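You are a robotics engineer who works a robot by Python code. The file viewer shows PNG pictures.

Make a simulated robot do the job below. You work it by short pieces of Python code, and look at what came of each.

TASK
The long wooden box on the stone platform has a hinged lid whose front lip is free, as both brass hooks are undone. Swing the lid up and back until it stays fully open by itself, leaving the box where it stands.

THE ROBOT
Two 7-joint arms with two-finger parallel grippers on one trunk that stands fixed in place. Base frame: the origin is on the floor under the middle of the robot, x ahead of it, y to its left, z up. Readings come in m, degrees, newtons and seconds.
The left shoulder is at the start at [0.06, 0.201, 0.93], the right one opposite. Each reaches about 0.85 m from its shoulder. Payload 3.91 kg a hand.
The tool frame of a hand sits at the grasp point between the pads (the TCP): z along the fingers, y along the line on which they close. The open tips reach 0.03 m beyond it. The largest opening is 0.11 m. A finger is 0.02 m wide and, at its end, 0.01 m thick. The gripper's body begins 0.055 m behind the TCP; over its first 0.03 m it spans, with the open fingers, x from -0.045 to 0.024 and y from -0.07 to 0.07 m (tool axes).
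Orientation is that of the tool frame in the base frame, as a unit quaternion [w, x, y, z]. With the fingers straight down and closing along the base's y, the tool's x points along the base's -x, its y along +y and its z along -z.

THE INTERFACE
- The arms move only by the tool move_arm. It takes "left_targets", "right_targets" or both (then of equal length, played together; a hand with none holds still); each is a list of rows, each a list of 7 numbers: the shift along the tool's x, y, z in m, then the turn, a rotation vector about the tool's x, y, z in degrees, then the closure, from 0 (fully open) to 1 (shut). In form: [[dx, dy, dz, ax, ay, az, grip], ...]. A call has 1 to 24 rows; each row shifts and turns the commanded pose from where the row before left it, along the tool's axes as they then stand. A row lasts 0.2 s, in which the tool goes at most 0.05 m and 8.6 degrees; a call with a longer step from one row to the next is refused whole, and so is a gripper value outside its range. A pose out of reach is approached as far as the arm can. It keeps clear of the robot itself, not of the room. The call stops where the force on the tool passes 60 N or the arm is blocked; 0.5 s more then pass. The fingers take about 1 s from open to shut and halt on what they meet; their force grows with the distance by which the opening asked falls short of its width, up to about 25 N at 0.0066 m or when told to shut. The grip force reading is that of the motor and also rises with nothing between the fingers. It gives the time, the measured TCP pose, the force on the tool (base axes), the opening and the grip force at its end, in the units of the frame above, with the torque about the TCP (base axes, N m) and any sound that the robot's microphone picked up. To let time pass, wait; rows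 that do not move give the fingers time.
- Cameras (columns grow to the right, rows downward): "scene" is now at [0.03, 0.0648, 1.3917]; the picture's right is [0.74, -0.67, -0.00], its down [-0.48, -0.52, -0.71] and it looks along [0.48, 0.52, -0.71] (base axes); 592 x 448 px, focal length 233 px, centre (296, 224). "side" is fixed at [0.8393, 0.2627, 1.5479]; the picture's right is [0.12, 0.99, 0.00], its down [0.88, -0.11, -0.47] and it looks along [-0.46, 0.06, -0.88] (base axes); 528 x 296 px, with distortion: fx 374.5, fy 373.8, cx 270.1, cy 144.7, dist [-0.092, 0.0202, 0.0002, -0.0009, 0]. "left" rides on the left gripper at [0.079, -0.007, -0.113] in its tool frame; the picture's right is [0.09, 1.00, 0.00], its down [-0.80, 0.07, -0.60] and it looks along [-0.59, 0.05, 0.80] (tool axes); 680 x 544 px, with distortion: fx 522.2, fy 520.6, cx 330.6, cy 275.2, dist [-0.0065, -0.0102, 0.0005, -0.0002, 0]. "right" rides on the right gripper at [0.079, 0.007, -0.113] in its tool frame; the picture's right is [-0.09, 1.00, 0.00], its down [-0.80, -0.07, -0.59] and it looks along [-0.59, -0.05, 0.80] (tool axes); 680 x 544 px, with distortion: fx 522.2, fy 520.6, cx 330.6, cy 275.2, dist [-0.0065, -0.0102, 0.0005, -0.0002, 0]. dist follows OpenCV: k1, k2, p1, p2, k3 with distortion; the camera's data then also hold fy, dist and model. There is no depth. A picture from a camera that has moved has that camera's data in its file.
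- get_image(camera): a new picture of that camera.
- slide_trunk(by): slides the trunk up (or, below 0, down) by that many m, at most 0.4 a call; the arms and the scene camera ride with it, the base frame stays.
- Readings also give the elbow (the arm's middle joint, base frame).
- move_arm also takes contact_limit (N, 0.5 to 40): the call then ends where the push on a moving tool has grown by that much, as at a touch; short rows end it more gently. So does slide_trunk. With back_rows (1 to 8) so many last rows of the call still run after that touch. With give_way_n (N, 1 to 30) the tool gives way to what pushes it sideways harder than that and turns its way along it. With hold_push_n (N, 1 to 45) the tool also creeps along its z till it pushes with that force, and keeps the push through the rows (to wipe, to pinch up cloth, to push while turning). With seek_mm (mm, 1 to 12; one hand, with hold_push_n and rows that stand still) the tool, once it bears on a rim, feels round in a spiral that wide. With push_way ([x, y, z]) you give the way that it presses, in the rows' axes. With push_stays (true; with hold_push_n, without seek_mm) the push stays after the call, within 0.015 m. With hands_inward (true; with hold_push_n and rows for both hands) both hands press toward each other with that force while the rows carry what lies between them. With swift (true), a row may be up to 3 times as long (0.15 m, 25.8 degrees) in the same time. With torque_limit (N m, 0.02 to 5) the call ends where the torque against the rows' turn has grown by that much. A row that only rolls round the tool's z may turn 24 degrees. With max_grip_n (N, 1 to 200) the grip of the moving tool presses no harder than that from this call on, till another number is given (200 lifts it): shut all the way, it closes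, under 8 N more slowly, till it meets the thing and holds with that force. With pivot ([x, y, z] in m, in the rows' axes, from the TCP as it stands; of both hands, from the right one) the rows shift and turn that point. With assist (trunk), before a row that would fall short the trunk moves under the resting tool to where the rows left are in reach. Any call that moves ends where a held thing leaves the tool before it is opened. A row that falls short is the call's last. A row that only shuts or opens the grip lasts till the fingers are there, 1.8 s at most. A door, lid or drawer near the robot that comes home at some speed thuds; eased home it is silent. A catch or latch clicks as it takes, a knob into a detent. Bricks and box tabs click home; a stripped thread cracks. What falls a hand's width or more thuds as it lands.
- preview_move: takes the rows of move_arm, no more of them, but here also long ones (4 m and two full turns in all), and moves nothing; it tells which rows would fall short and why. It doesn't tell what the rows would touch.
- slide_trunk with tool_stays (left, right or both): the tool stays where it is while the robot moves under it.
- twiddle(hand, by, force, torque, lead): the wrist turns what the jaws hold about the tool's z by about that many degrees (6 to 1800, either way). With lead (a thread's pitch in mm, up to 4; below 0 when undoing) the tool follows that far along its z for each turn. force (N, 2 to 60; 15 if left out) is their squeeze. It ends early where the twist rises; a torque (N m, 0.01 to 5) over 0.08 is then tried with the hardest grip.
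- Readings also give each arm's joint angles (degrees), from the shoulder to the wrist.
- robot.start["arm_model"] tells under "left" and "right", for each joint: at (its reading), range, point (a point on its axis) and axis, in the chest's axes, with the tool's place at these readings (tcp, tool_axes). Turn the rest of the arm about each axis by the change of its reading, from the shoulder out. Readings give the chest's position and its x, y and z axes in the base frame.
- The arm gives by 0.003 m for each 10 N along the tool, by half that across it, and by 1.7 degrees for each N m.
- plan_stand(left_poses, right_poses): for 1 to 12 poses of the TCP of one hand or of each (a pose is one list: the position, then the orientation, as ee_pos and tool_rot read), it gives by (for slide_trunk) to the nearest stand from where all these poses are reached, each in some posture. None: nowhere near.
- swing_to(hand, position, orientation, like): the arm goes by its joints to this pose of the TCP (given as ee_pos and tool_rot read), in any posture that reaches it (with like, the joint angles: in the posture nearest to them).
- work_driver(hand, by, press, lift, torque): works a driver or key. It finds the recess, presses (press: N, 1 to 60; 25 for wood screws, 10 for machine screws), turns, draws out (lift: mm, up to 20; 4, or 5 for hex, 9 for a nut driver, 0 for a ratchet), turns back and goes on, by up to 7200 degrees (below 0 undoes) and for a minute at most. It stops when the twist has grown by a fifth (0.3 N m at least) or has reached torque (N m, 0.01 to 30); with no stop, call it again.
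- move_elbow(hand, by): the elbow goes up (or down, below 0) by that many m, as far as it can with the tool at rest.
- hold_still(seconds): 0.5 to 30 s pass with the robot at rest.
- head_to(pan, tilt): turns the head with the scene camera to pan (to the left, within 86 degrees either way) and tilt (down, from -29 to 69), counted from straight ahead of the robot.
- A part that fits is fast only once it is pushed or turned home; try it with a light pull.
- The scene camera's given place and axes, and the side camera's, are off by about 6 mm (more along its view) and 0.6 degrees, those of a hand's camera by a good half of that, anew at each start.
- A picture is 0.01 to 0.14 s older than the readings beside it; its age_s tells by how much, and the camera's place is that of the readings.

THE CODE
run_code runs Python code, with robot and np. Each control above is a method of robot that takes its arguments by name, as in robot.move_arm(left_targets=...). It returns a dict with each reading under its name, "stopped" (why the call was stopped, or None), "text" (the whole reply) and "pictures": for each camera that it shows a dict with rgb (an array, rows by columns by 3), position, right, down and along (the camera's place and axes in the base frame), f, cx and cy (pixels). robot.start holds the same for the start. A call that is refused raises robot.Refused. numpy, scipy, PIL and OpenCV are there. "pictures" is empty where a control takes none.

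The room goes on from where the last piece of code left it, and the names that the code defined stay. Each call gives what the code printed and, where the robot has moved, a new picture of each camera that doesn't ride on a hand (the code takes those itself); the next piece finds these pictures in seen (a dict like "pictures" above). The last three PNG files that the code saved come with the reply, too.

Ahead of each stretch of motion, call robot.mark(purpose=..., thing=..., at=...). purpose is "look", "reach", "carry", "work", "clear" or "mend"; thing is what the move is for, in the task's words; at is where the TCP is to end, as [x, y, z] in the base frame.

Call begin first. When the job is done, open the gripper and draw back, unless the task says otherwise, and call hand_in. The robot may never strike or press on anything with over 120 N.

Request:
begin()

```text
The code runs in /workdir/runs/start0.
time: 0.0
left_ee_pos: [0.3778, 0.4807, 0.9625]
left_tool_rot: [-0.001, 0.0, 1.0, -0.001]
left_wrist_force: [0.2, -0.1, -0.1]
left_moment: [0.0, 0.01, -0.02]
left_finger_gap: 0.1098
left_finger_force: 0.1
left_joint angles: [29.2, 8.8, -0.7, 83.8, -17.6, 77.7, -27.5]
left_elbow: [0.1039, 0.3397, 1.2356]
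right_ee_pos: [0.4793, 0.0045, 0.9799]
right_tool_rot: [0.001, 0.001, 1.0, 0.0]
right_wrist_force: [-0.3, -0.2, 0.7]
right_moment: [-0.03, 0.01, 0.01]
right_finger_gap: 0.1101
right_finger_force: 0.0
right_joint angles: [-30.2, 37.6, 6.3, 70.8, -20.1, 84.3, 39.8]
right_elbow: [0.2378, -0.1945, 1.218]
trunk travel left (down, up): [-0.374, 0.216]
chest position: [0.0022, 0.0019, 0.9298]
chest axes: [[1.0, 0.0004, -0.0017], [-0.0004, 1.0, -0.0011], [0.0017, 0.0011, 1.0]]
head pan, tilt: [47.7, 44.8]
at 0 s; pictures: scene, side
```

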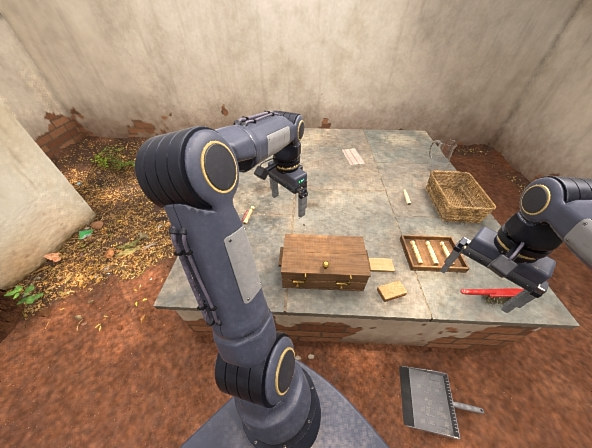

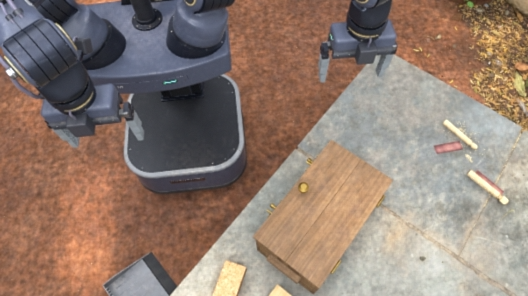

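```python
from PIL import Image
import cv2, json
print(robot.start.keys())
P={}
for c in ['scene','side','left','right']:
    r=robot.get_image(camera=c)
    p=r['pictures'][c]; P[c]=p
    print(c,{k:v for k,v in p.items() if k!='rgb'})
def crop(p,box,s,name):
    im=Image.fromarray(p['rgb']).crop(box)
    im=im.resize((im.width*s,im.height*s),Image.BICUBIC); im.save(name)
crop(P['scene'],(260,215,400,310),8,'a.png')
crop(P['side'],(235,125,415,296),6,'b.png')
Image.fromarray(P['left']['rgb']).save('c.png')
print(robot.start['arm_model'])
```

```text
dict_keys(['stopped', 'text', 'time', 'left_ee_pos', 'left_tool_rot', 'left_wrist_force', 'left_moment', 'left_finger_gap', 'left_finger_force', 'left_joint angles', 'left_elbow', 'right_ee_pos', 'right_tool_rot', 'right_wrist_force', 'right_moment', 'right_finger_gap', 'right_finger_force', 'right_joint angles', 'right_elbow', 'trunk travel left (down, up)', 'chest position', 'chest axes', 'head pan, tilt', 'pictures', 'arm_model'])
scene {'position': array([0.03  , 0.0648, 1.3917]), 'right': array([ 7.398e-01, -6.728e-01, -5.000e-04]), 'down': array([-0.4753, -0.5221, -0.7082]), 'along': array([ 0.4762,  0.5242, -0.706 ]), 'f': 232.7, 'cx': 296.0, 'cy': 224.0, 'age_s': 0.05}
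side {'position': array([0.8393, 0.2627, 1.5479]), 'right': array([0.1232, 0.9924, 0.    ]), 'down': array([ 0.8775, -0.1089, -0.4671]), 'along': array([-0.4635,  0.0575, -0.8842]), 'f': 374.5, 'cx': 270.1, 'cy': 144.7, 'fy': 373.8, 'dist': array([-0.092 ,  0.0202,  0.0002, -0.0009,  0.    ]), 'model': 'radial', 'age_s': 0.047}
left {'position': array([0.2982, 0.4752, 1.0776]), 'right': array([-0.0878,  0.9961, -0.0015]), 'down': array([0.8015, 0.0716, 0.5938]), 'along': array([ 0.5916,  0.051 , -0.8047]), 'f': 522.2, 'cx': 330.6, 'cy': 275.2, 'fy': 520.6, 'dist': array([-0.0065, -0.0102,  0.0005, -0.0002,  0.    ]), 'model': 'radial', 'age_s': 0.032}
right {'position': array([0.4006, 0.0097, 1.0911]), 'right': array([ 0.0876,  0.9962, -0.0013]), 'down': array([ 0.8019, -0.0697,  0.5935]), 'along': array([ 0.5911, -0.053 , -0.8049]), 'f': 522.2, 'cx': 330.6, 'cy': 275.2, 'fy': 520.6, 'dist': array([-0.0065, -0.0102,  0.0005, -0.0002,  0.    ]), 'model': 'radial', 'age_s': 0.021}
{'left': {'at': [29.19, 8.79, -0.69, 83.79, -17.6, 77.67, -27.54], 'range': [[-129.0, 129.0], [-84.0, 118.0], [-147.0, 147.0], [2.0, 152.0], [-164.0, 164.0], [-115.0, 115.0], [-172.0, 172.0]], 'point': [[0.0587, 0.1454, -0.1507], [0.0584, 0.2004, 0.0005], [0.0718, 0.2418, 0.0921], [0.103, 0.3383, 0.3059], [0.1895, 0.3835, 0.2848], [0.3734, 0.4794, 0.2401], [0.3735, 0.4795, 0.1701]], 'axis': [[-0.0016, 0.3419, 0.9397], [-0.4872, 0.8204, -0.2993], [-0.1319, -0.4079, -0.9034], [-0.4976, 0.8155, -0.2956], [-0.8666, -0.4523, 0.211], [-0.4627, 0.8865, 0.0], [-0.0023, -0.0012, 1.0]], 'slides': [False, False, False, False, False, False, False], 'tcp': [0.3739, 0.4796, 0.0351], 'tool_axes': [[-1.0, -0.0004, -0.0023], [-0.0004, 1.0, 0.0012], [0.0023, 0.0012, -1.0]]}, 'right': {'at': [-30.19, 37.55, 6.33, 70.83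, -20.14, 84.27, 39.83], 'range': [[-129.0, 129.0], [-84.0, 118.0], [-147.0, 147.0], [2.0, 152.0], [-164.0, 164.0], [-115.0, 115.0], [-172.0, 172.0]], 'point': [[0.0587, -0.147, -0.151], [0.0584, -0.2024, 0.0001], [0.1117, -0.2009, 0.0864], [0.236, -0.1973, 0.2877], [0.3123, -0.1336, 0.2779], [0.4744, 0.0017, 0.2573], [0.4746, 0.0018, 0.1873]], 'axis': [[0.0016, 0.3439, -0.939], [-0.5033, 0.8117, 0.2964], [0.5254, 0.0151, 0.8507], [-0.5759, 0.7424, 0.3425], [0.7642, 0.6376, -0.0973], [-0.6407, 0.7678, -0.0003], [0.0021, 0.0014, -1.0]], 'slides': [False, False, False, False, False, False, False], 'tcp': [0.4749, 0.0019, 0.0523], 'tool_axes': [[-1.0, -0.0003, -0.0021], [-0.0003, 1.0, 0.0014], [0.0021, 0.0014, -1.0]]}}
at 0 s; pictures: a.png, b.png, c.png
```

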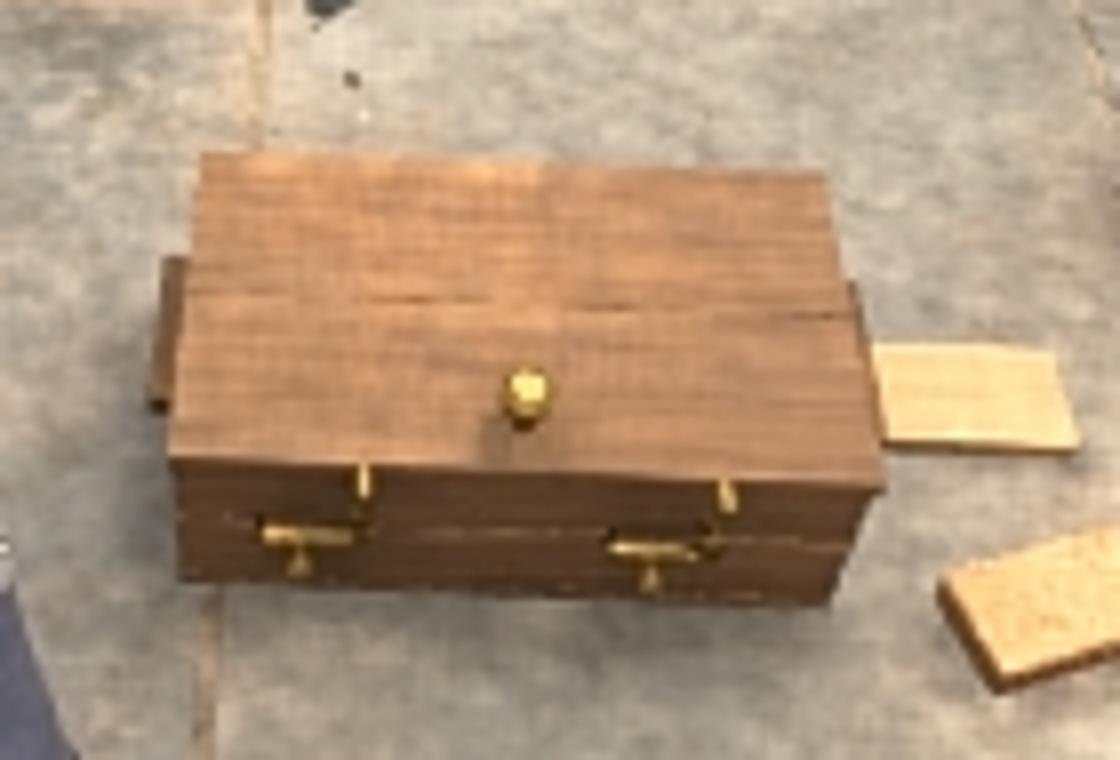

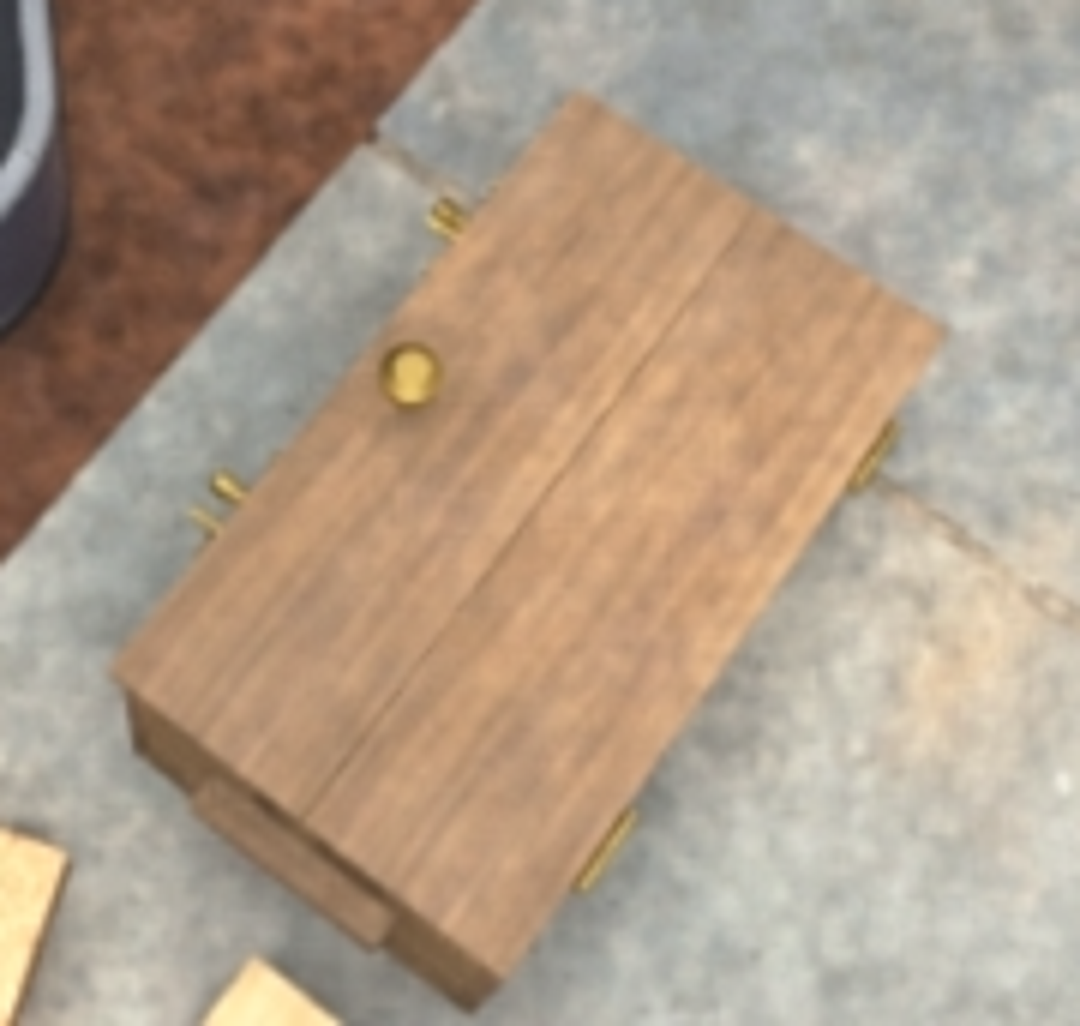

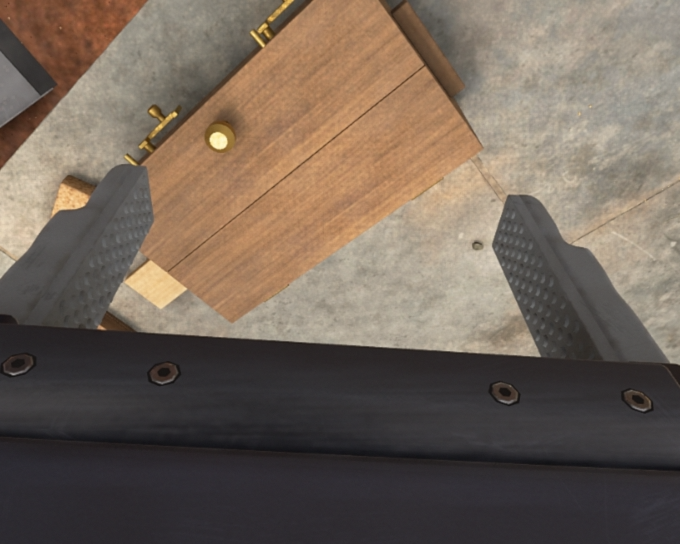

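```python
def ray(p,uv):
    K=np.array([[p['f'],0,p['cx']],[0,p.get('fy',p['f']),p['cy']],[0,0,1]])
    d=np.array(p.get('dist',np.zeros(5)),float)
    x=cv2.undistortPoints(np.array([[uv]],float),K,d)[0,0]
    v=x[0]*np.array(p['right'])+x[1]*np.array(p['down'])+np.array(p['along'])
    return np.array(p['position']),v/np.linalg.norm(v)
def proj(p,X):
    X=np.atleast_2d(X)-np.array(p['position'])
    Rm=np.array([p['right'],p['down'],p['along']])
    K=np.array([[p['f'],0,p['cx']],[0,p.get('fy',p['f']),p['cy']],[0,0,1]])
    d=np.array(p.get('dist',np.zeros(5)),float)
    return cv2.projectPoints(X@Rm.T,np.zeros(3),np.zeros(3),K,d)[0][:,0]
def tri(obs):
    A=np.zeros((3,3));b=np.zeros(3)
    for p,uv in obs:
        o,v=ray(p,uv);M=np.eye(3)-np.outer(v,v);A+=M;b+=M@o
    X=np.linalg.solve(A,b)
    return X,[np.round(proj(p,X)[0]-np.array(uv),1) for p,uv in obs]
def onz(p,uv,z):
    o,v=ray(p,uv);return o+v*(z-o[2])/v[2]
sc=lambda x,y:(P['scene'],(260+x/8-.5,215+y/8-.5))
sd=lambda x,y:(P['side'],(235+x/6-.5,125+y/6-.5))
lf=lambda x,y:(P['left'],(x,y))
np.set_printoptions(precision=4,suppress=True)
pts={'knob':[sc(527,394),sd(410,375),lf(220,136.5)],
'FL':[sc(168,456),sd(580,88)],
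'FR':[sc(886,486),sd(112,668)],
'BL':[sc(203,153),sd(948,328),lf(483,148)],
'BR':[sc(826,174),sd(503,980),lf(231,322)],
'seamL':[sc(187,293),sd(757,207),lf(425,66)],
'seamR':[sc(853,317),sd(303,818),lf(168,271)],
'botFR':[sc(829,606),sd(135,750)],
'pinL':[sc(364,495),sd(432,215),lf(253,33)],
'pinR':[sc(729,508),sd(216,481),lf(126,157)],
}
for k,o in pts.items(): print(k,*tri(o))
crop(P['left'],(100,0,340,200),4,'a.png')
Image.fromarray(P['right']['rgb']).save('b.png')
crop(P['left'],(200,0,520,340),3,'c.png')
```

```text
knob [0.4877 0.392  0.6178] [array([ 0.2, -0. ]), array([-0.7, -0.3]), array([2.7, 0.5])]
FL [0.3412 0.5031 0.5889] [array([-0.3, -0.3]), array([-0.5,  0.3])]
FR [0.5957 0.2475 0.5885] [array([-0.4, -0.2]), array([-0.6,  0.2])]
BL [0.488  0.6455 0.5922] [array([0.1, 0.1]), array([-1.4,  0.2]), array([4.3, 1.3])]
BR [0.743  0.3912 0.5902] [array([-0.1,  0.4]), array([-0.8, -0.2]), array([1.8, 2. ])]
seamL [0.4154 0.5725 0.592 ] [array([ 0.3, -0. ]), array([-0.9,  0. ]), array([ 3.5, -0.1])]
seamR [0.6685 0.3198 0.5909] [array([-0.3,  0.1]), array([-0.7, -0.1]), array([1.1, 1.4])]
botFR [0.6025 0.2531 0.4537] [array([-0.2, -0.1]), array([-0.3,  0.1])]
pinL [0.4003 0.4183 0.5907] [array([ 0.2, -0.5]), array([-0.9,  0.2]), array([ 2.4, -2. ])]
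pinR [0.5223 0.2953 0.5993] [array([-1.3, -1.4]), array([-2.9,  1. ]), array([ 1.4, -1.7])]
at 0 s; pictures: a.png, b.png, c.png
```

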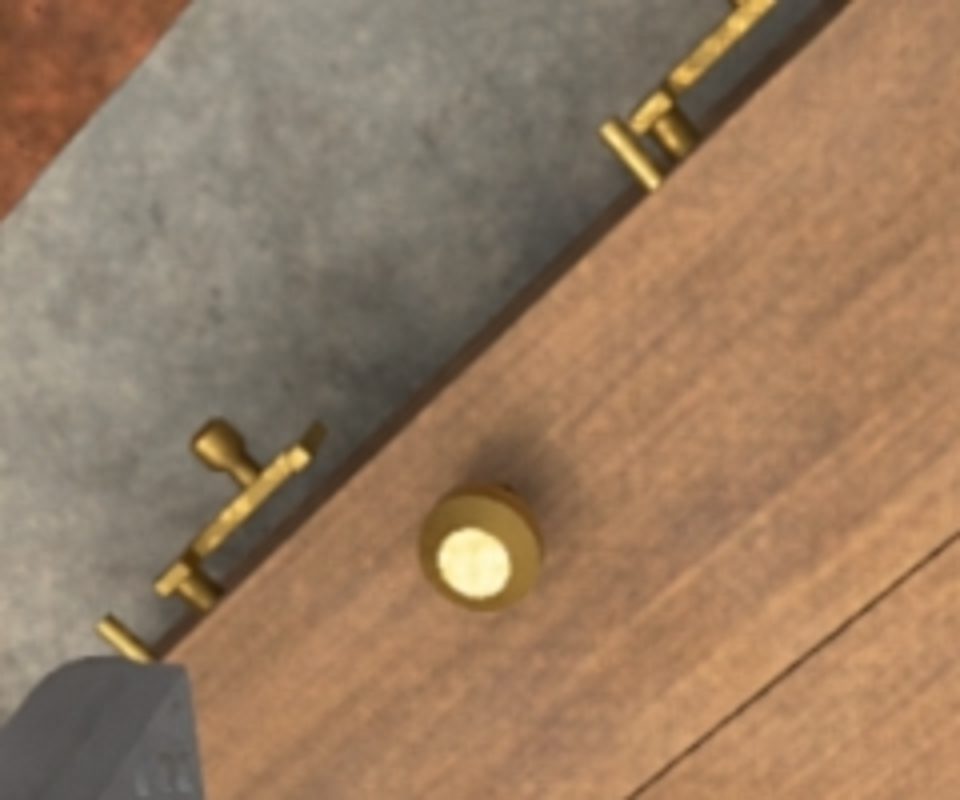

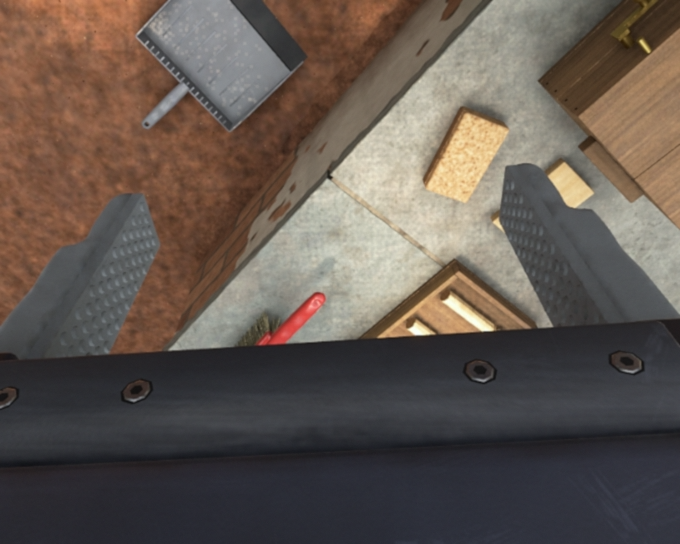

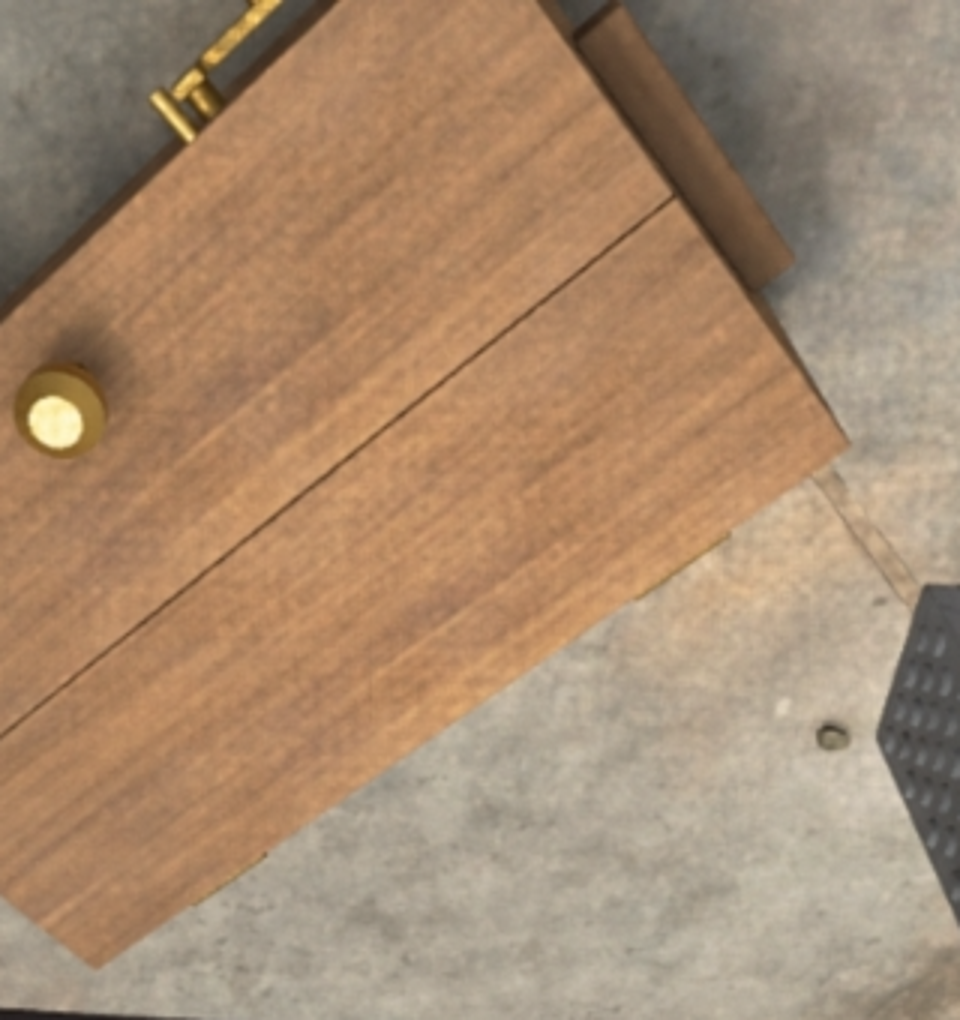

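```python
def avg(c,n=8):
    ims=[]
    for i in range(n):
        p=robot.get_image(camera=c)['pictures'][c]; ims.append(p['rgb'].astype(float))
    p=dict(p); p['rgb']=np.mean(ims,0).round().astype(np.uint8); return p
for c in P: P[c]=avg(c)
def cropg(p,box,s,name,g=0.7):
    a=(255*(p['rgb']/255.)**g).astype(np.uint8)
    im=Image.fromarray(a).crop(box)
    im=im.resize((im.width*s,im.height*s),Image.BICUBIC); im.save(name)
cropg(P['right'],(525,0,680,160),7,'a.png')
cropg(P['side'],(245,195,295,265),14,'b.png')
cropg(P['side'],(300,185,400,296),10,'c.png',1)
```

```text
at 0 s; pictures: a.png, b.png, c.png
```

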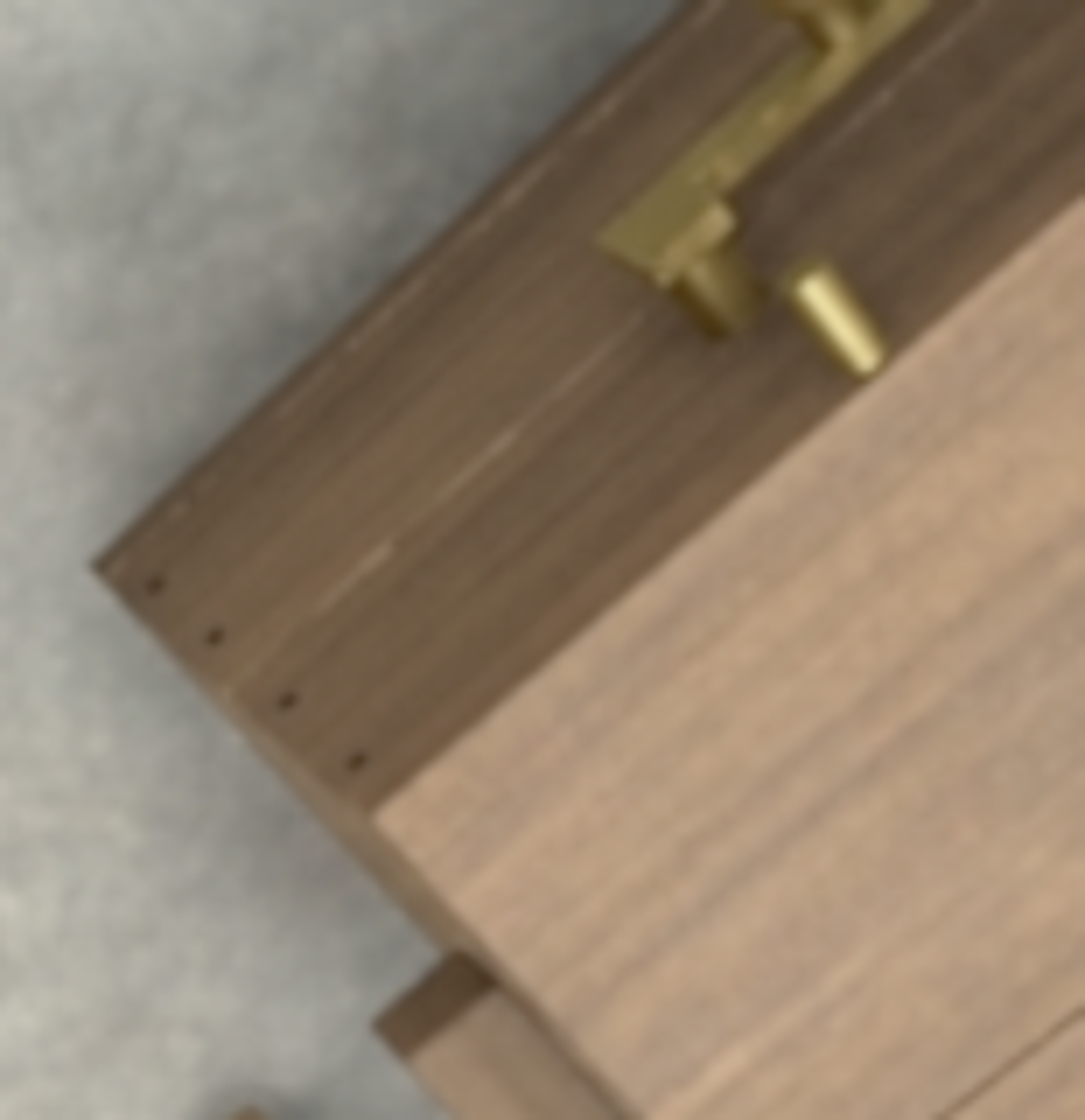

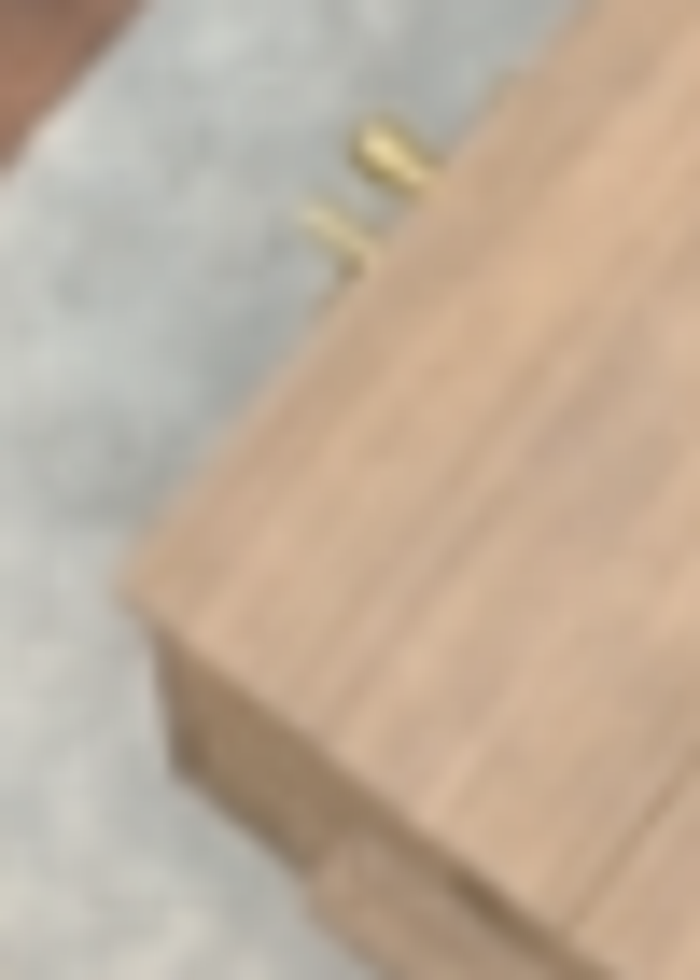

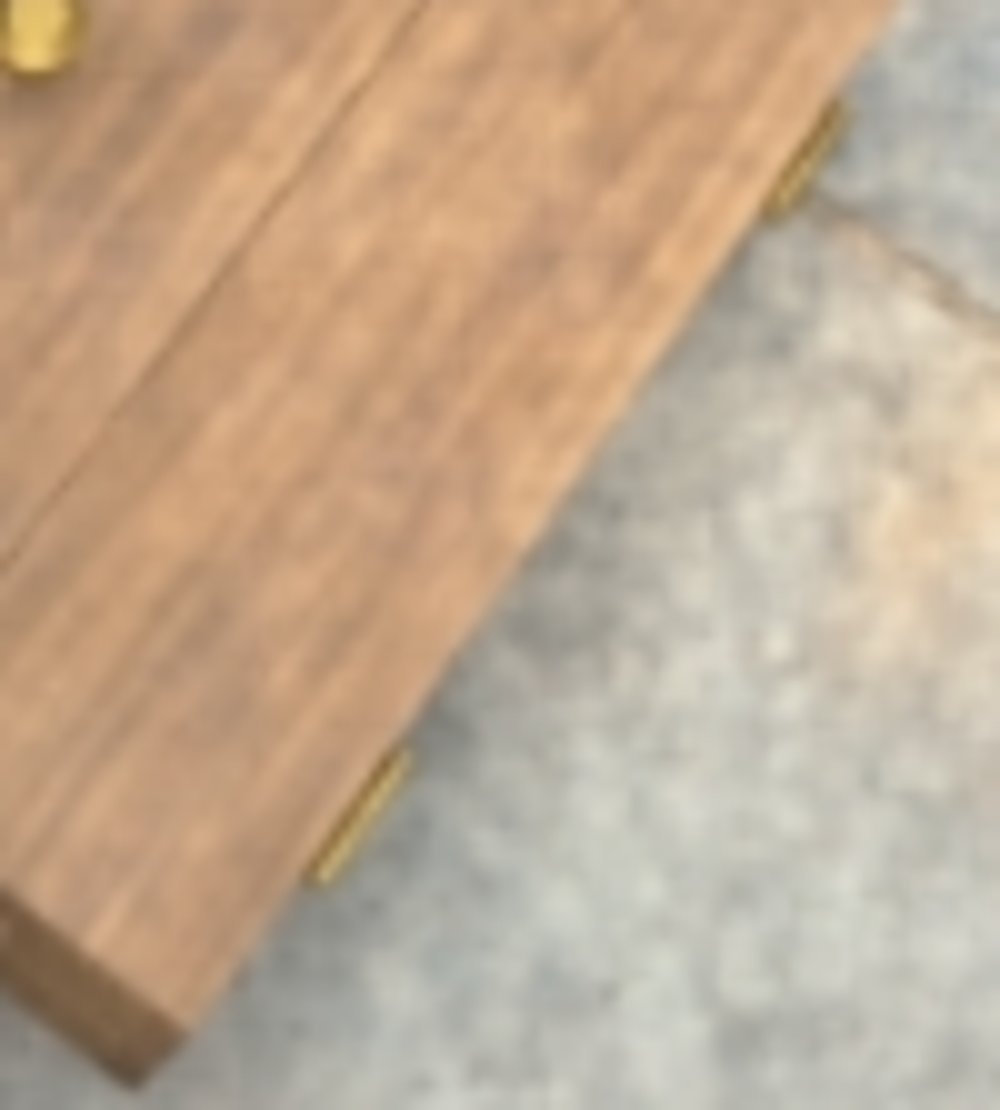

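```python
from scipy.optimize import least_squares
from scipy.spatial.transform import Rotation as Rot, Slerp
def C(c,x0,y0,s): return lambda x,y:(c,np.array([x0+x/s-.5,y0+y/s-.5]))
sc=C('scene',260,215,8); sd=C('side',235,125,6); lf=C('left',200,0,3); l4=C('left',100,0,4); rt=C('right',525,0,7); s14=C('side',245,195,14); s10=C('side',300,185,10)
names=['x','y','z','yaw','L','D','H','ov','T','kb','kz','kt','hb','hz','hl1','hl2','pl','pb','pz','sb']
x0=dict(x=.468,y=.375,z=.59,yaw=np.pi/4,L=.18,D=.204,H=.136,ov=.01,T=.012,kb=.026,kz=.026,kt=.034,hb=.208,hz=-.012,hl1=.09,hl2=.13,pl=.087,pb=-.018,pz=-.006,sb=.102)
# box frame: origin on the top front edge of lid, middle; b back, l left, z up
obs=[
(lambda m:(0,m['L'],0),[sc(168,456),sd(580,88)]),
(lambda m:(0,-m['L'],0),[sc(886,486),s14(112,580),rt(373,820)]),
(lambda m:(m['D'],m['L'],0),[sc(203,153),sd(948,328),lf(851,443)]),
(lambda m:(m['D'],-m['L'],0),[sc(826,174),s10(190,1035),lf(96,969)]),
(lambda m:(m['sb'],m['L'],0),[sc(187,293),sd(757,207),lf(675,196)]),
(lambda m:(m['sb'],-m['L'],0),[sc(853,317),s14(563,930),('left',np.array([167.5,270.5]))]),
(lambda m:(m['ov'],-m['L'],-m['H']),[sc(829,606),s14(175,770),rt(92,568)]),
(lambda m:(m['ov'],m['L'],-m['H']),[sc(180,581)]),
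(lambda m:(m['D'],-m['L'],-m['H']),[s10(135,1092)]),
(lambda m:(m['kb'],0,m['kz']),[sc(527,394),sd(410,375),l4(481,547)]),
(lambda m:(m['kb'],0,m['kt']),[sc(528,386),l4(474,563)]),
(lambda m:(m['hb'],m['hl2'],m['hz']),[s10(838,108)]),
(lambda m:(m['hb'],m['hl1'],m['hz']),[s10(770,215)]),
(lambda m:(m['hb'],-m['hl1'],m['hz']),[s10(402,757)]),
(lambda m:(m['hb'],-m['hl2'],m['hz']),[s10(315,880)]),
(lambda m:(m['pb'],m['pl'],m['pz']),[l4(609,126)]),
(lambda m:(m['pb'],-m['pl'],m['pz']),[l4(103,624),rt(806,272),s14(303,208),sc(729,510)]),
]
def adj(p,d):
    q=dict(p); Rm=Rot.from_rotvec(d[3:]).as_matrix()
    q['position']=p['position']+d[:3]
    for k in ['right','down','along']: q[k]=Rm@p[k]
    return q
def B2W(m,v):
    return np.array([m['x'],m['y'],m['z']])+Rot.from_euler('z',m['yaw']).apply(v)
cams=['scene','side','left','right']; sig={'scene':1,'side':1,'left':.55,'right':.55}
def res(x):
    m=dict(zip(names,x)); r=[]; Q={}
    for i,c in enumerate(cams):
        d=x[len(names)+6*i:][:6]; Q[c]=adj(P[c],d)
        r+=list(d[:3]/(.004*sig[c]))+list(d[3:]/(np.radians(.4)*sig[c]))
    for f,os_ in obs:
        X=B2W(m,f(m))
        for c,uv in os_: r+=list((proj(Q[c],X)[0]-uv)/.5)
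    r+=[(m['T']-.012)/.01,(m['hz']+.012)/.006]
    return np.array(r)
s=least_squares(res,np.r_[[x0[n] for n in names],np.zeros(24)],x_scale=.01)
M=dict(zip(names,s.x)); cov=np.linalg.inv(s.jac.T@s.jac)
for i,n in enumerate(names): print(n,round(M[n],4),round(cov[i,i]**.5,4))
print(s.cost,len(s.fun)); print(s.x[len(names):].reshape(4,6))
```

```text
x 0.4842 0.002
y 0.3674 0.0022
z 0.5755 0.0041
yaw 0.803 0.0031
L 0.1814 0.001
D 0.2062 0.0014
H 0.1384 0.0028
ov 0.0061 0.0013
T 0.012 0.01
kb 0.0255 0.0009
kz 0.019 0.0014
kt 0.0274 0.0015
hb 0.211 0.0014
hz -0.0101 0.0024
hl1 0.0912 0.0011
hl2 0.1297 0.0012
pl 0.0925 0.0006
pb -0.0197 0.0009
pz 0.0055 0.0011
sb 0.102 0.0009
294.58953214548944 98
[[ 0.0059 -0.0007 -0.0066 -0.0126 -0.0055  0.0056]
 [ 0.0042  0.0017 -0.006  -0.0052 -0.0124  0.014 ]
 [ 0.0002  0.002  -0.0107 -0.0061 -0.0142  0.0033]
 [-0.0033 -0.0023  0.0145  0.0003 -0.0092 -0.0079]]
at 0 s; pictures: none, as the robot has not moved
```

```python
r=s.fun[24:];i=0
for k,(f,os_) in enumerate(obs):
    for c,uv in os_:
        print(k,c,np.round(uv,1),np.round(r[i:i+2]*.5,1)); i+=2
for k in (1,6,16): print(k,tri([(P[c],uv) for c,uv in obs[k][1]]))
for c in cams: print(c,{k:v for k,v in P[c].items() if k!='rgb'})
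cropg(P['scene'],(340,255,420,310),13,'a.png')
cropg(P['right'],(400,60,680,360),4,'b.png',.9)
```

```text
0 scene [280.5 271.5] [ 0.7 -0.4]
0 side [331.2 139.2] [-0.4  0.2]
1 scene [370.2 275.2] [ 0.3 -0.8]
1 side [252.5 235.9] [0.4 1.5]
1 right [577.8 116.6] [-2.9  1.8]
2 scene [284.9 233.6] [-0.2  0.1]
2 side [392.5 179.2] [-0.5 -0.1]
2 left [483.2 147.2] [-1.7  0.8]
3 scene [362.8 236.2] [-0.6  0.2]
3 side [318.5 288. ] [-0.  0.]
3 left [231.5 322.5] [ 1.2 -0.1]
4 scene [282.9 251.1] [0.2 0.2]
4 side [360.7 159. ] [-0.2 -0.4]
4 left [424.5  64.8] [-3.2  0.9]
5 scene [366.1 254.1] [-0.   0.1]
5 side [284.7 260.9] [-0.2  1. ]
5 left [167.5 270.5] [0.2 2.2]
6 scene [363.1 290.2] [-0.2 -0. ]
6 side [257.  249.5] [-0.3  0.1]
6 right [537.6  80.6] [-1.2  1.2]
7 scene [282.  287.1] [0.3 0. ]
8 side [313.  293.7] [-0.2 -0.4]
9 scene [325.4 263.8] [0.5 1.1]
9 side [302.8 187. ] [-0.4  1.3]
9 left [219.8 136.2] [-0.3  0.7]
10 scene [325.5 262.8] [0.6 0.9]
10 left [218.  140.2] [-0.2  0.2]
11 side [383.3 195.3] [-0. -0.]
12 side [376.5 206. ] [-0.3 -0.1]
13 side [339.7 260.2] [-0.   0.1]
14 side [331.  272.5] [0.2 0.1]
15 left [251.8  31. ] [ 3.4 -4.9]
16 left [125.2 155.5] [0.7 0.8]
16 right [639.6  38.4] [ 3.4 -2.3]
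16 side [266.1 209.4] [ 1.9 -3.1]
16 scene [350.6 278.2] [-1.2 -1.1]
1 (array([0.5977, 0.2438, 0.5843]), [array([0.5, 0.7]), array([-1.2,  1.5]), array([ 7.9, -2.5])])
6 (array([0.6039, 0.2498, 0.447 ]), [array([0.3, 1. ]), array([-1.3,  1.2]), array([ 7.2, -0.9])])
16 (array([0.5296, 0.2878, 0.5824]), [array([ 0.9, -0.8]), array([ 8.7, -1.8]), array([-1. ,  1.2]), array([0.6, 0.8])])
scene {'position': array([0.03  , 0.0648, 1.3917]), 'right': array([ 0.7398, -0.6728, -0.0005]), 'down': array([-0.4753, -0.5221, -0.7082]), 'along': array([ 0.4762,  0.5242, -0.706 ]), 'f': 232.7, 'cx': 296.0, 'cy': 224.0, 'age_s': 0.05}
side {'position': array([0.8393, 0.2627, 1.5479]), 'right': array([0.1232, 0.9924, 0.    ]), 'down': array([ 0.8775, -0.1089, -0.4671]), 'along': array([-0.4635,  0.0575, -0.8842]), 'f': 374.5, 'cx': 270.1, 'cy': 144.7, 'fy': 373.8, 'dist': array([-0.092 ,  0.0202,  0.0002, -0.0009,  0.    ]), 'model': 'radial', 'age_s': 0.047}
left {'position': array([0.2982, 0.4752, 1.0776]), 'right': array([-0.0878,  0.9961, -0.0015]), 'down': array([0.8015, 0.0716, 0.5938]), 'along': array([ 0.5916,  0.051 , -0.8047]), 'f': 522.2, 'cx': 330.6, 'cy': 275.2, 'fy': 520.6, 'dist': array([-0.0065, -0.0102,  0.0005, -0.0002,  0.    ]), 'model': 'radial', 'age_s': 0.032}
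right {'position': array([0.4006, 0.0097, 1.0911]), 'right': array([ 0.0876,  0.9962, -0.0013]), 'down': array([ 0.8019, -0.0697,  0.5935]), 'along': array([ 0.5911, -0.053 , -0.8049]), 'f': 522.2, 'cx': 330.6, 'cy': 275.2, 'fy': 520.6, 'dist': array([-0.0065, -0.0102,  0.0005, -0.0002,  0.    ]), 'model': 'radial', 'age_s': 0.021}
at 0 s; pictures: a.png, b.png
```

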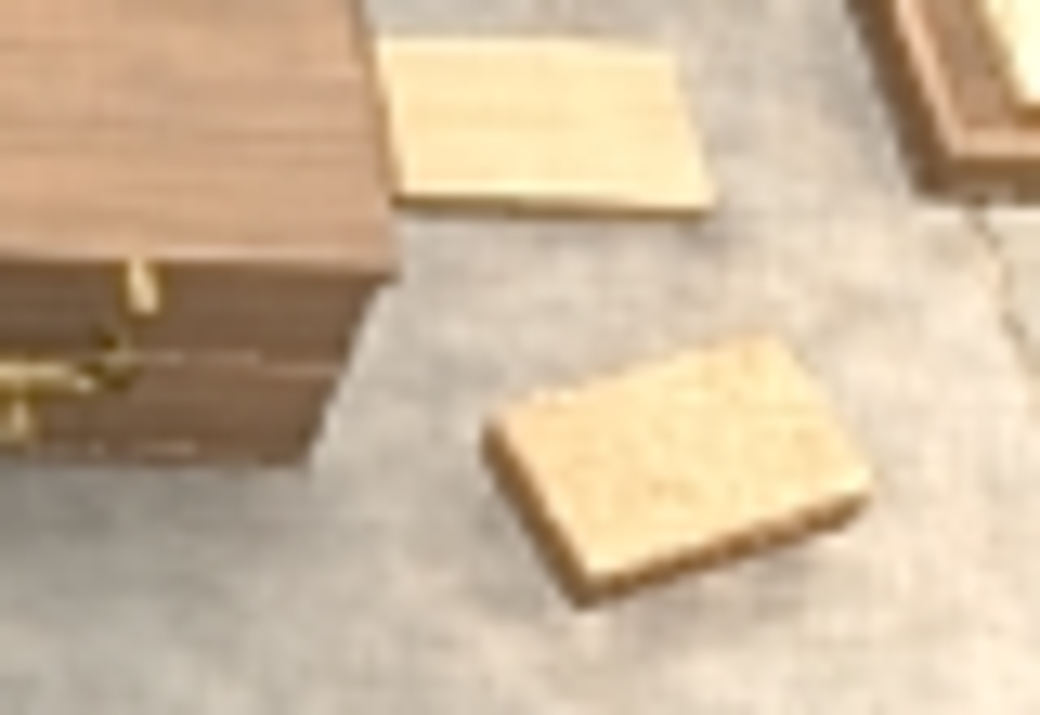

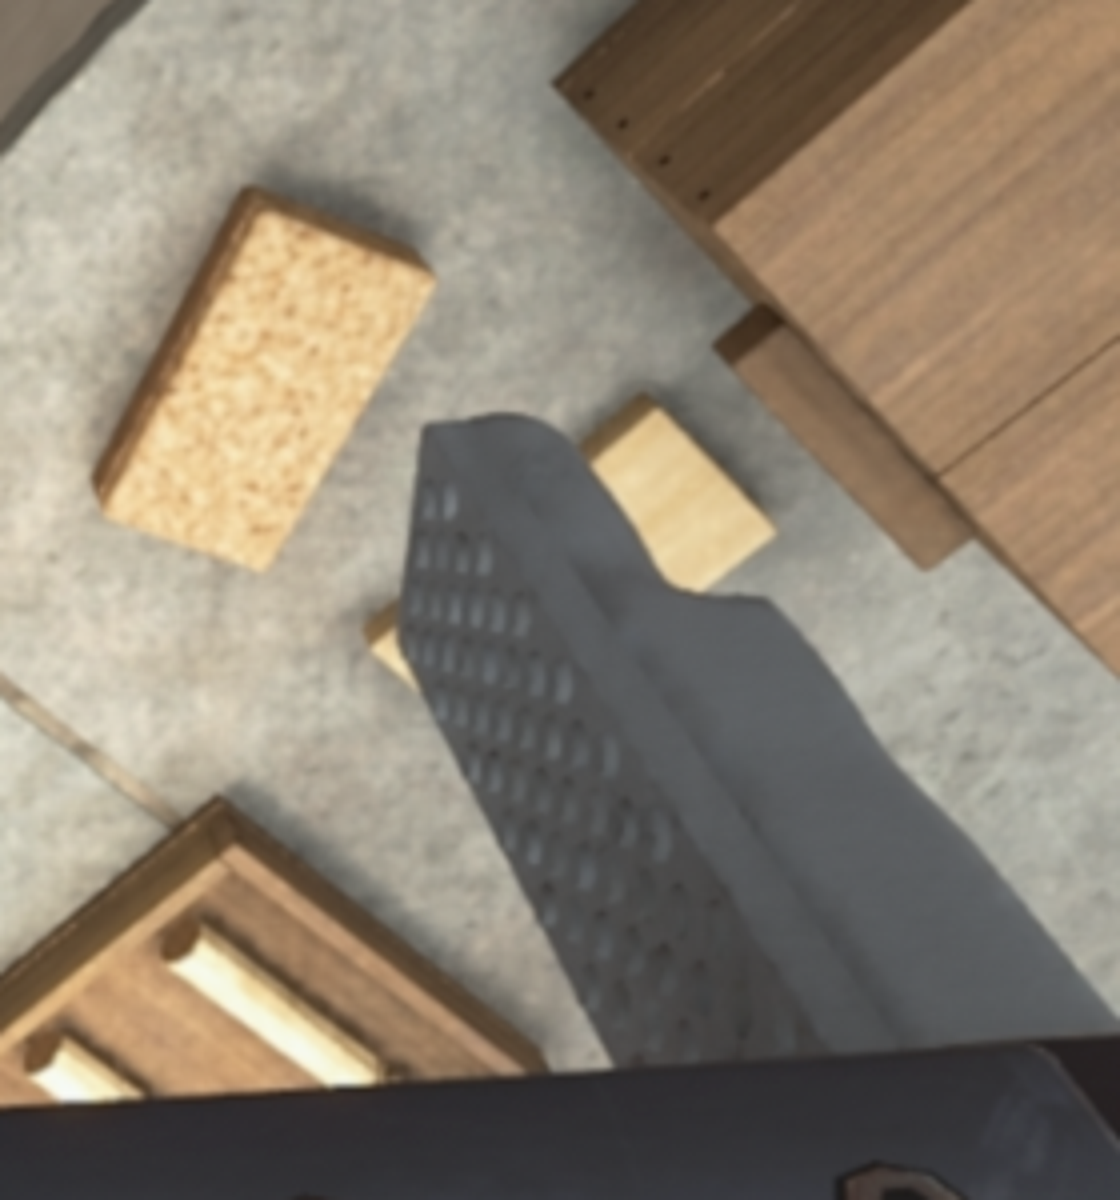

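```python
r4=C('right',400,60,4); c13=C('scene',340,255,13)
names+=['pl2','so']; x0.update(pl2=.087,so=0.)
obs[16]=(lambda m:(m['pb'],-m['pl2'],m['pz']),obs[16][1])
obs[5][1].append(r4(938,475))
obs[1]=(obs[1][0],[c13(398,268),s14(112,580),rt(373,820)])
obs[6]=(lambda m:(m['ov'],-m['L']+m['so'],-m['H']),[c13(306,464),s14(175,770),rt(92,568)])
obs[7]=(lambda m:(m['ov'],m['L']-m['so'],-m['H']),obs[7][1])
obs[8]=(lambda m:(m['D'],-m['L']+m['so'],-m['H']),obs[8][1])
s=least_squares(res,np.r_[[x0[n] for n in names],np.zeros(24)],x_scale=.01)
M=dict(zip(names,s.x)); cov=np.linalg.inv(s.jac.T@s.jac)
for i,n in enumerate(names): print(n,round(M[n],4),round(cov[i,i]**.5,4))
print(s.cost,len(s.fun)); print(s.x[len(names):].reshape(4,6))
DC=dict(zip(cams,s.x[len(names):].reshape(4,6)))
r=s.fun[24:];i=0
for k,(f,os_) in enumerate(obs):
    for c,uv in os_:
        if np.abs(r[i:i+2]).max()>1.2: print(k,c,np.round(uv,1),np.round(r[i:i+2]*.5,1))
        i+=2
```

```text
x 0.4719 0.002
y 0.3687 0.0022
z 0.5807 0.004
yaw 0.7852 0.0029
L 0.1818 0.001
D 0.2084 0.0013
H 0.1394 0.0027
ov 0.0078 0.0013
T 0.012 0.01
kb 0.0262 0.0007
kz 0.0277 0.0015
kt 0.0373 0.0016
hb 0.2127 0.0014
hz -0.0113 0.0024
hl1 0.0916 0.0011
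hl2 0.1304 0.0012
pl 0.0808 0.0007
pb -0.0175 0.0007
pz -0.0023 0.0011
sb 0.1039 0.0008
pl2 0.1016 0.0007
so 0.0001 0.0006
8.191324412815879 100
[[ 0.0009 -0.0022  0.0002 -0.0057  0.0026 -0.0016]
 [ 0.0019 -0.0018 -0.0012 -0.0054 -0.0035  0.0016]
 [-0.0007  0.0002  0.0006 -0.0005  0.0003 -0.0021]
 [-0.0002  0.001  -0.0003  0.0015 -0.0002  0.0016]]
5 left [167.5 270.5] [-0.3  0.7]
at 0 s; pictures: none, as the robot has not moved
```

```python
def q2R(q): return Rot.from_quat([q[1],q[2],q[3],q[0]])
def R2q(R): q=R.as_quat(); return [q[3],q[0],q[1],q[2]]
LAT=0.042
def pose_tip(b,z,phi,g,l=None):
    l=LAT if l is None else l
    ph=np.radians(phi); Rz=Rot.from_euler('z',M['yaw'])
    zt=Rz.apply([np.cos(ph),0,-np.sin(ph)]); yt=Rz.apply([np.sin(ph),0,np.cos(ph)]); xt=np.cross(yt,zt)
    return B2W(M,(b,l,z))-.03*zt+g/2*yt, Rot.from_matrix(np.c_[xt,yt,zt]), g
def lidpt(th,d,up=0):
    # point of the lid's underside d from the front edge, lid at angle th
    t=np.radians(th); u=d-M['hb']; v=-M['T']-M['hz']+up
    return M['hb']+u*np.cos(t)+v*np.sin(t), M['hz']-u*np.sin(t)+v*np.cos(t)
def rows_from(cur,poses):
    p,R=cur[:2]; rows=[]
    for p2,R2,g in poses:
        rows.append([*R.inv().apply(p2-p),*(R.inv()*R2).as_rotvec(degrees=True),float(np.clip(1-g/.11,0,1))]); p,R=p2,R2
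    return [[float(v) for v in r] for r in rows]
M['T']=.012
st=robot.start
cur=(np.array(st['left_ee_pos']),q2R(st['left_tool_rot']),.11)
PH0=25; G=.048
pre=pose_tip(.0055-.045*np.cos(np.radians(PH0)),-.020+.045*np.sin(np.radians(PH0)),PH0,G)
def blend(a,b,n,bow=np.zeros(3)):
    sl=Slerp([0,1],Rot.concatenate([a[1],b[1]])); out=[]
    for i in range(1,n+1):
        t=i/n; s_=.5-.5*np.cos(np.pi*t)
        out.append((a[0]+(b[0]-a[0])*s_+bow*4*s_*(1-s_),sl(min(s_,1)),a[2]+(b[2]-a[2])*min(1,t*1.4)))
    return out
bdir=Rot.from_euler('z',M['yaw']).apply([1,0,0])
path1=blend(cur,pre,16,-.02*bdir)
rows1=rows_from(cur,path1)
print(pre[0],np.linalg.norm(np.array(rows1)[:,:3],axis=1).max(),np.linalg.norm(np.array(rows1)[:,3:6],axis=1).max())
print(robot.preview_move(left_targets=rows1)['text'])
arc=[pose_tip(*lidpt(th,d),ph,G) for th,d,ph in [(0,.005,25),(15,.02,25),(30,.04,30),(50,.052,38),(70,.052,48),(90,.052,56),(100,.052,60),(110,.052,64),(120,.052,64)]]
print(robot.preview_move(left_targets=rows_from(cur,[path1[7],pre]+arc))['text'])
```

```text
[0.4052 0.3614 0.6142] 0.036156906895514235 7.585274843763983
every row is in reach
every row is in reach
at 0 s; pictures: scene, side
```

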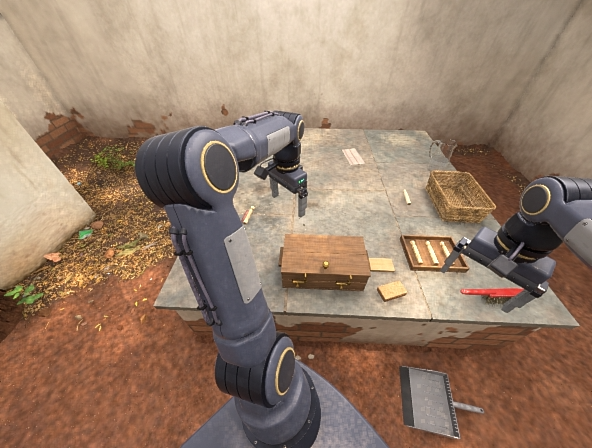

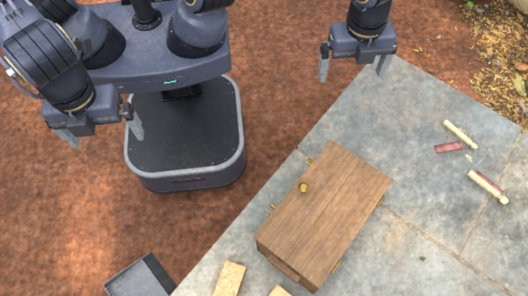

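```python
robot.mark(purpose='reach',thing="front lip of the wooden box's lid",at=[float(v) for v in pre[0]])
r=robot.move_arm(left_targets=rows1); print(r['text'])
cur=pre; r1=r
L1=avg('left',4); Image.fromarray(L1['rgb']).resize((1360,1088),Image.BICUBIC).save('a.png')
print({k:v for k,v in L1.items() if k!='rgb'})
```

```text
time: 4.4
left_ee_pos: [0.4042, 0.3641, 0.6155]
left_tool_rot: [0.205, 0.324, 0.778, 0.498]
left_wrist_force: [0.4, -0.8, -0.2]
left_moment: [0.02, 0.0, 0.0]
left_finger_gap: 0.0473
left_finger_force: 0.1
left_joint angles: [16.5, 74.3, -9.1, 122.8, -152.3, 90.7, 91.4]
left_elbow: [0.3734, 0.3207, 0.9833]
right_ee_pos: [0.4794, 0.004, 0.9795]
right_tool_rot: [0.001, 0.001, 1.0, -0.001]
right_wrist_force: [0.2, 0.3, 0.3]
right_moment: [0.02, 0.01, 0.02]
right_finger_gap: 0.1101
right_finger_force: 0.1
right_joint angles: [-30.2, 37.6, 6.3, 70.9, -20.2, 84.3, 39.8]
right_elbow: [0.2378, -0.1945, 1.218]
left joints allow a turn about the tool's z of: [330.0, -100.0]
trunk travel left (down, up): [-0.374, 0.216]
chest position: [0.0025, 0.0015, 0.9298]
chest axes: [[1.0, 0.0, -0.0021], [0.0, 1.0, -0.0007], [0.0021, 0.0007, 1.0]]
head pan, tilt: [47.7, 44.8]
{'position': array([0.2735, 0.344 , 0.6588]), 'right': array([0.2357, 0.3552, 0.9046]), 'down': array([ 0.2054, -0.928 ,  0.3108]), 'along': array([ 0.9498,  0.1126, -0.2917]), 'f': 522.2, 'cx': 330.6, 'cy': 275.2, 'fy': 520.6, 'dist': array([-0.0065, -0.0102,  0.0005, -0.0002,  0.    ]), 'model': 'radial', 'age_s': 0.029}
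at 4 s; pictures: scene, side, a.png
```

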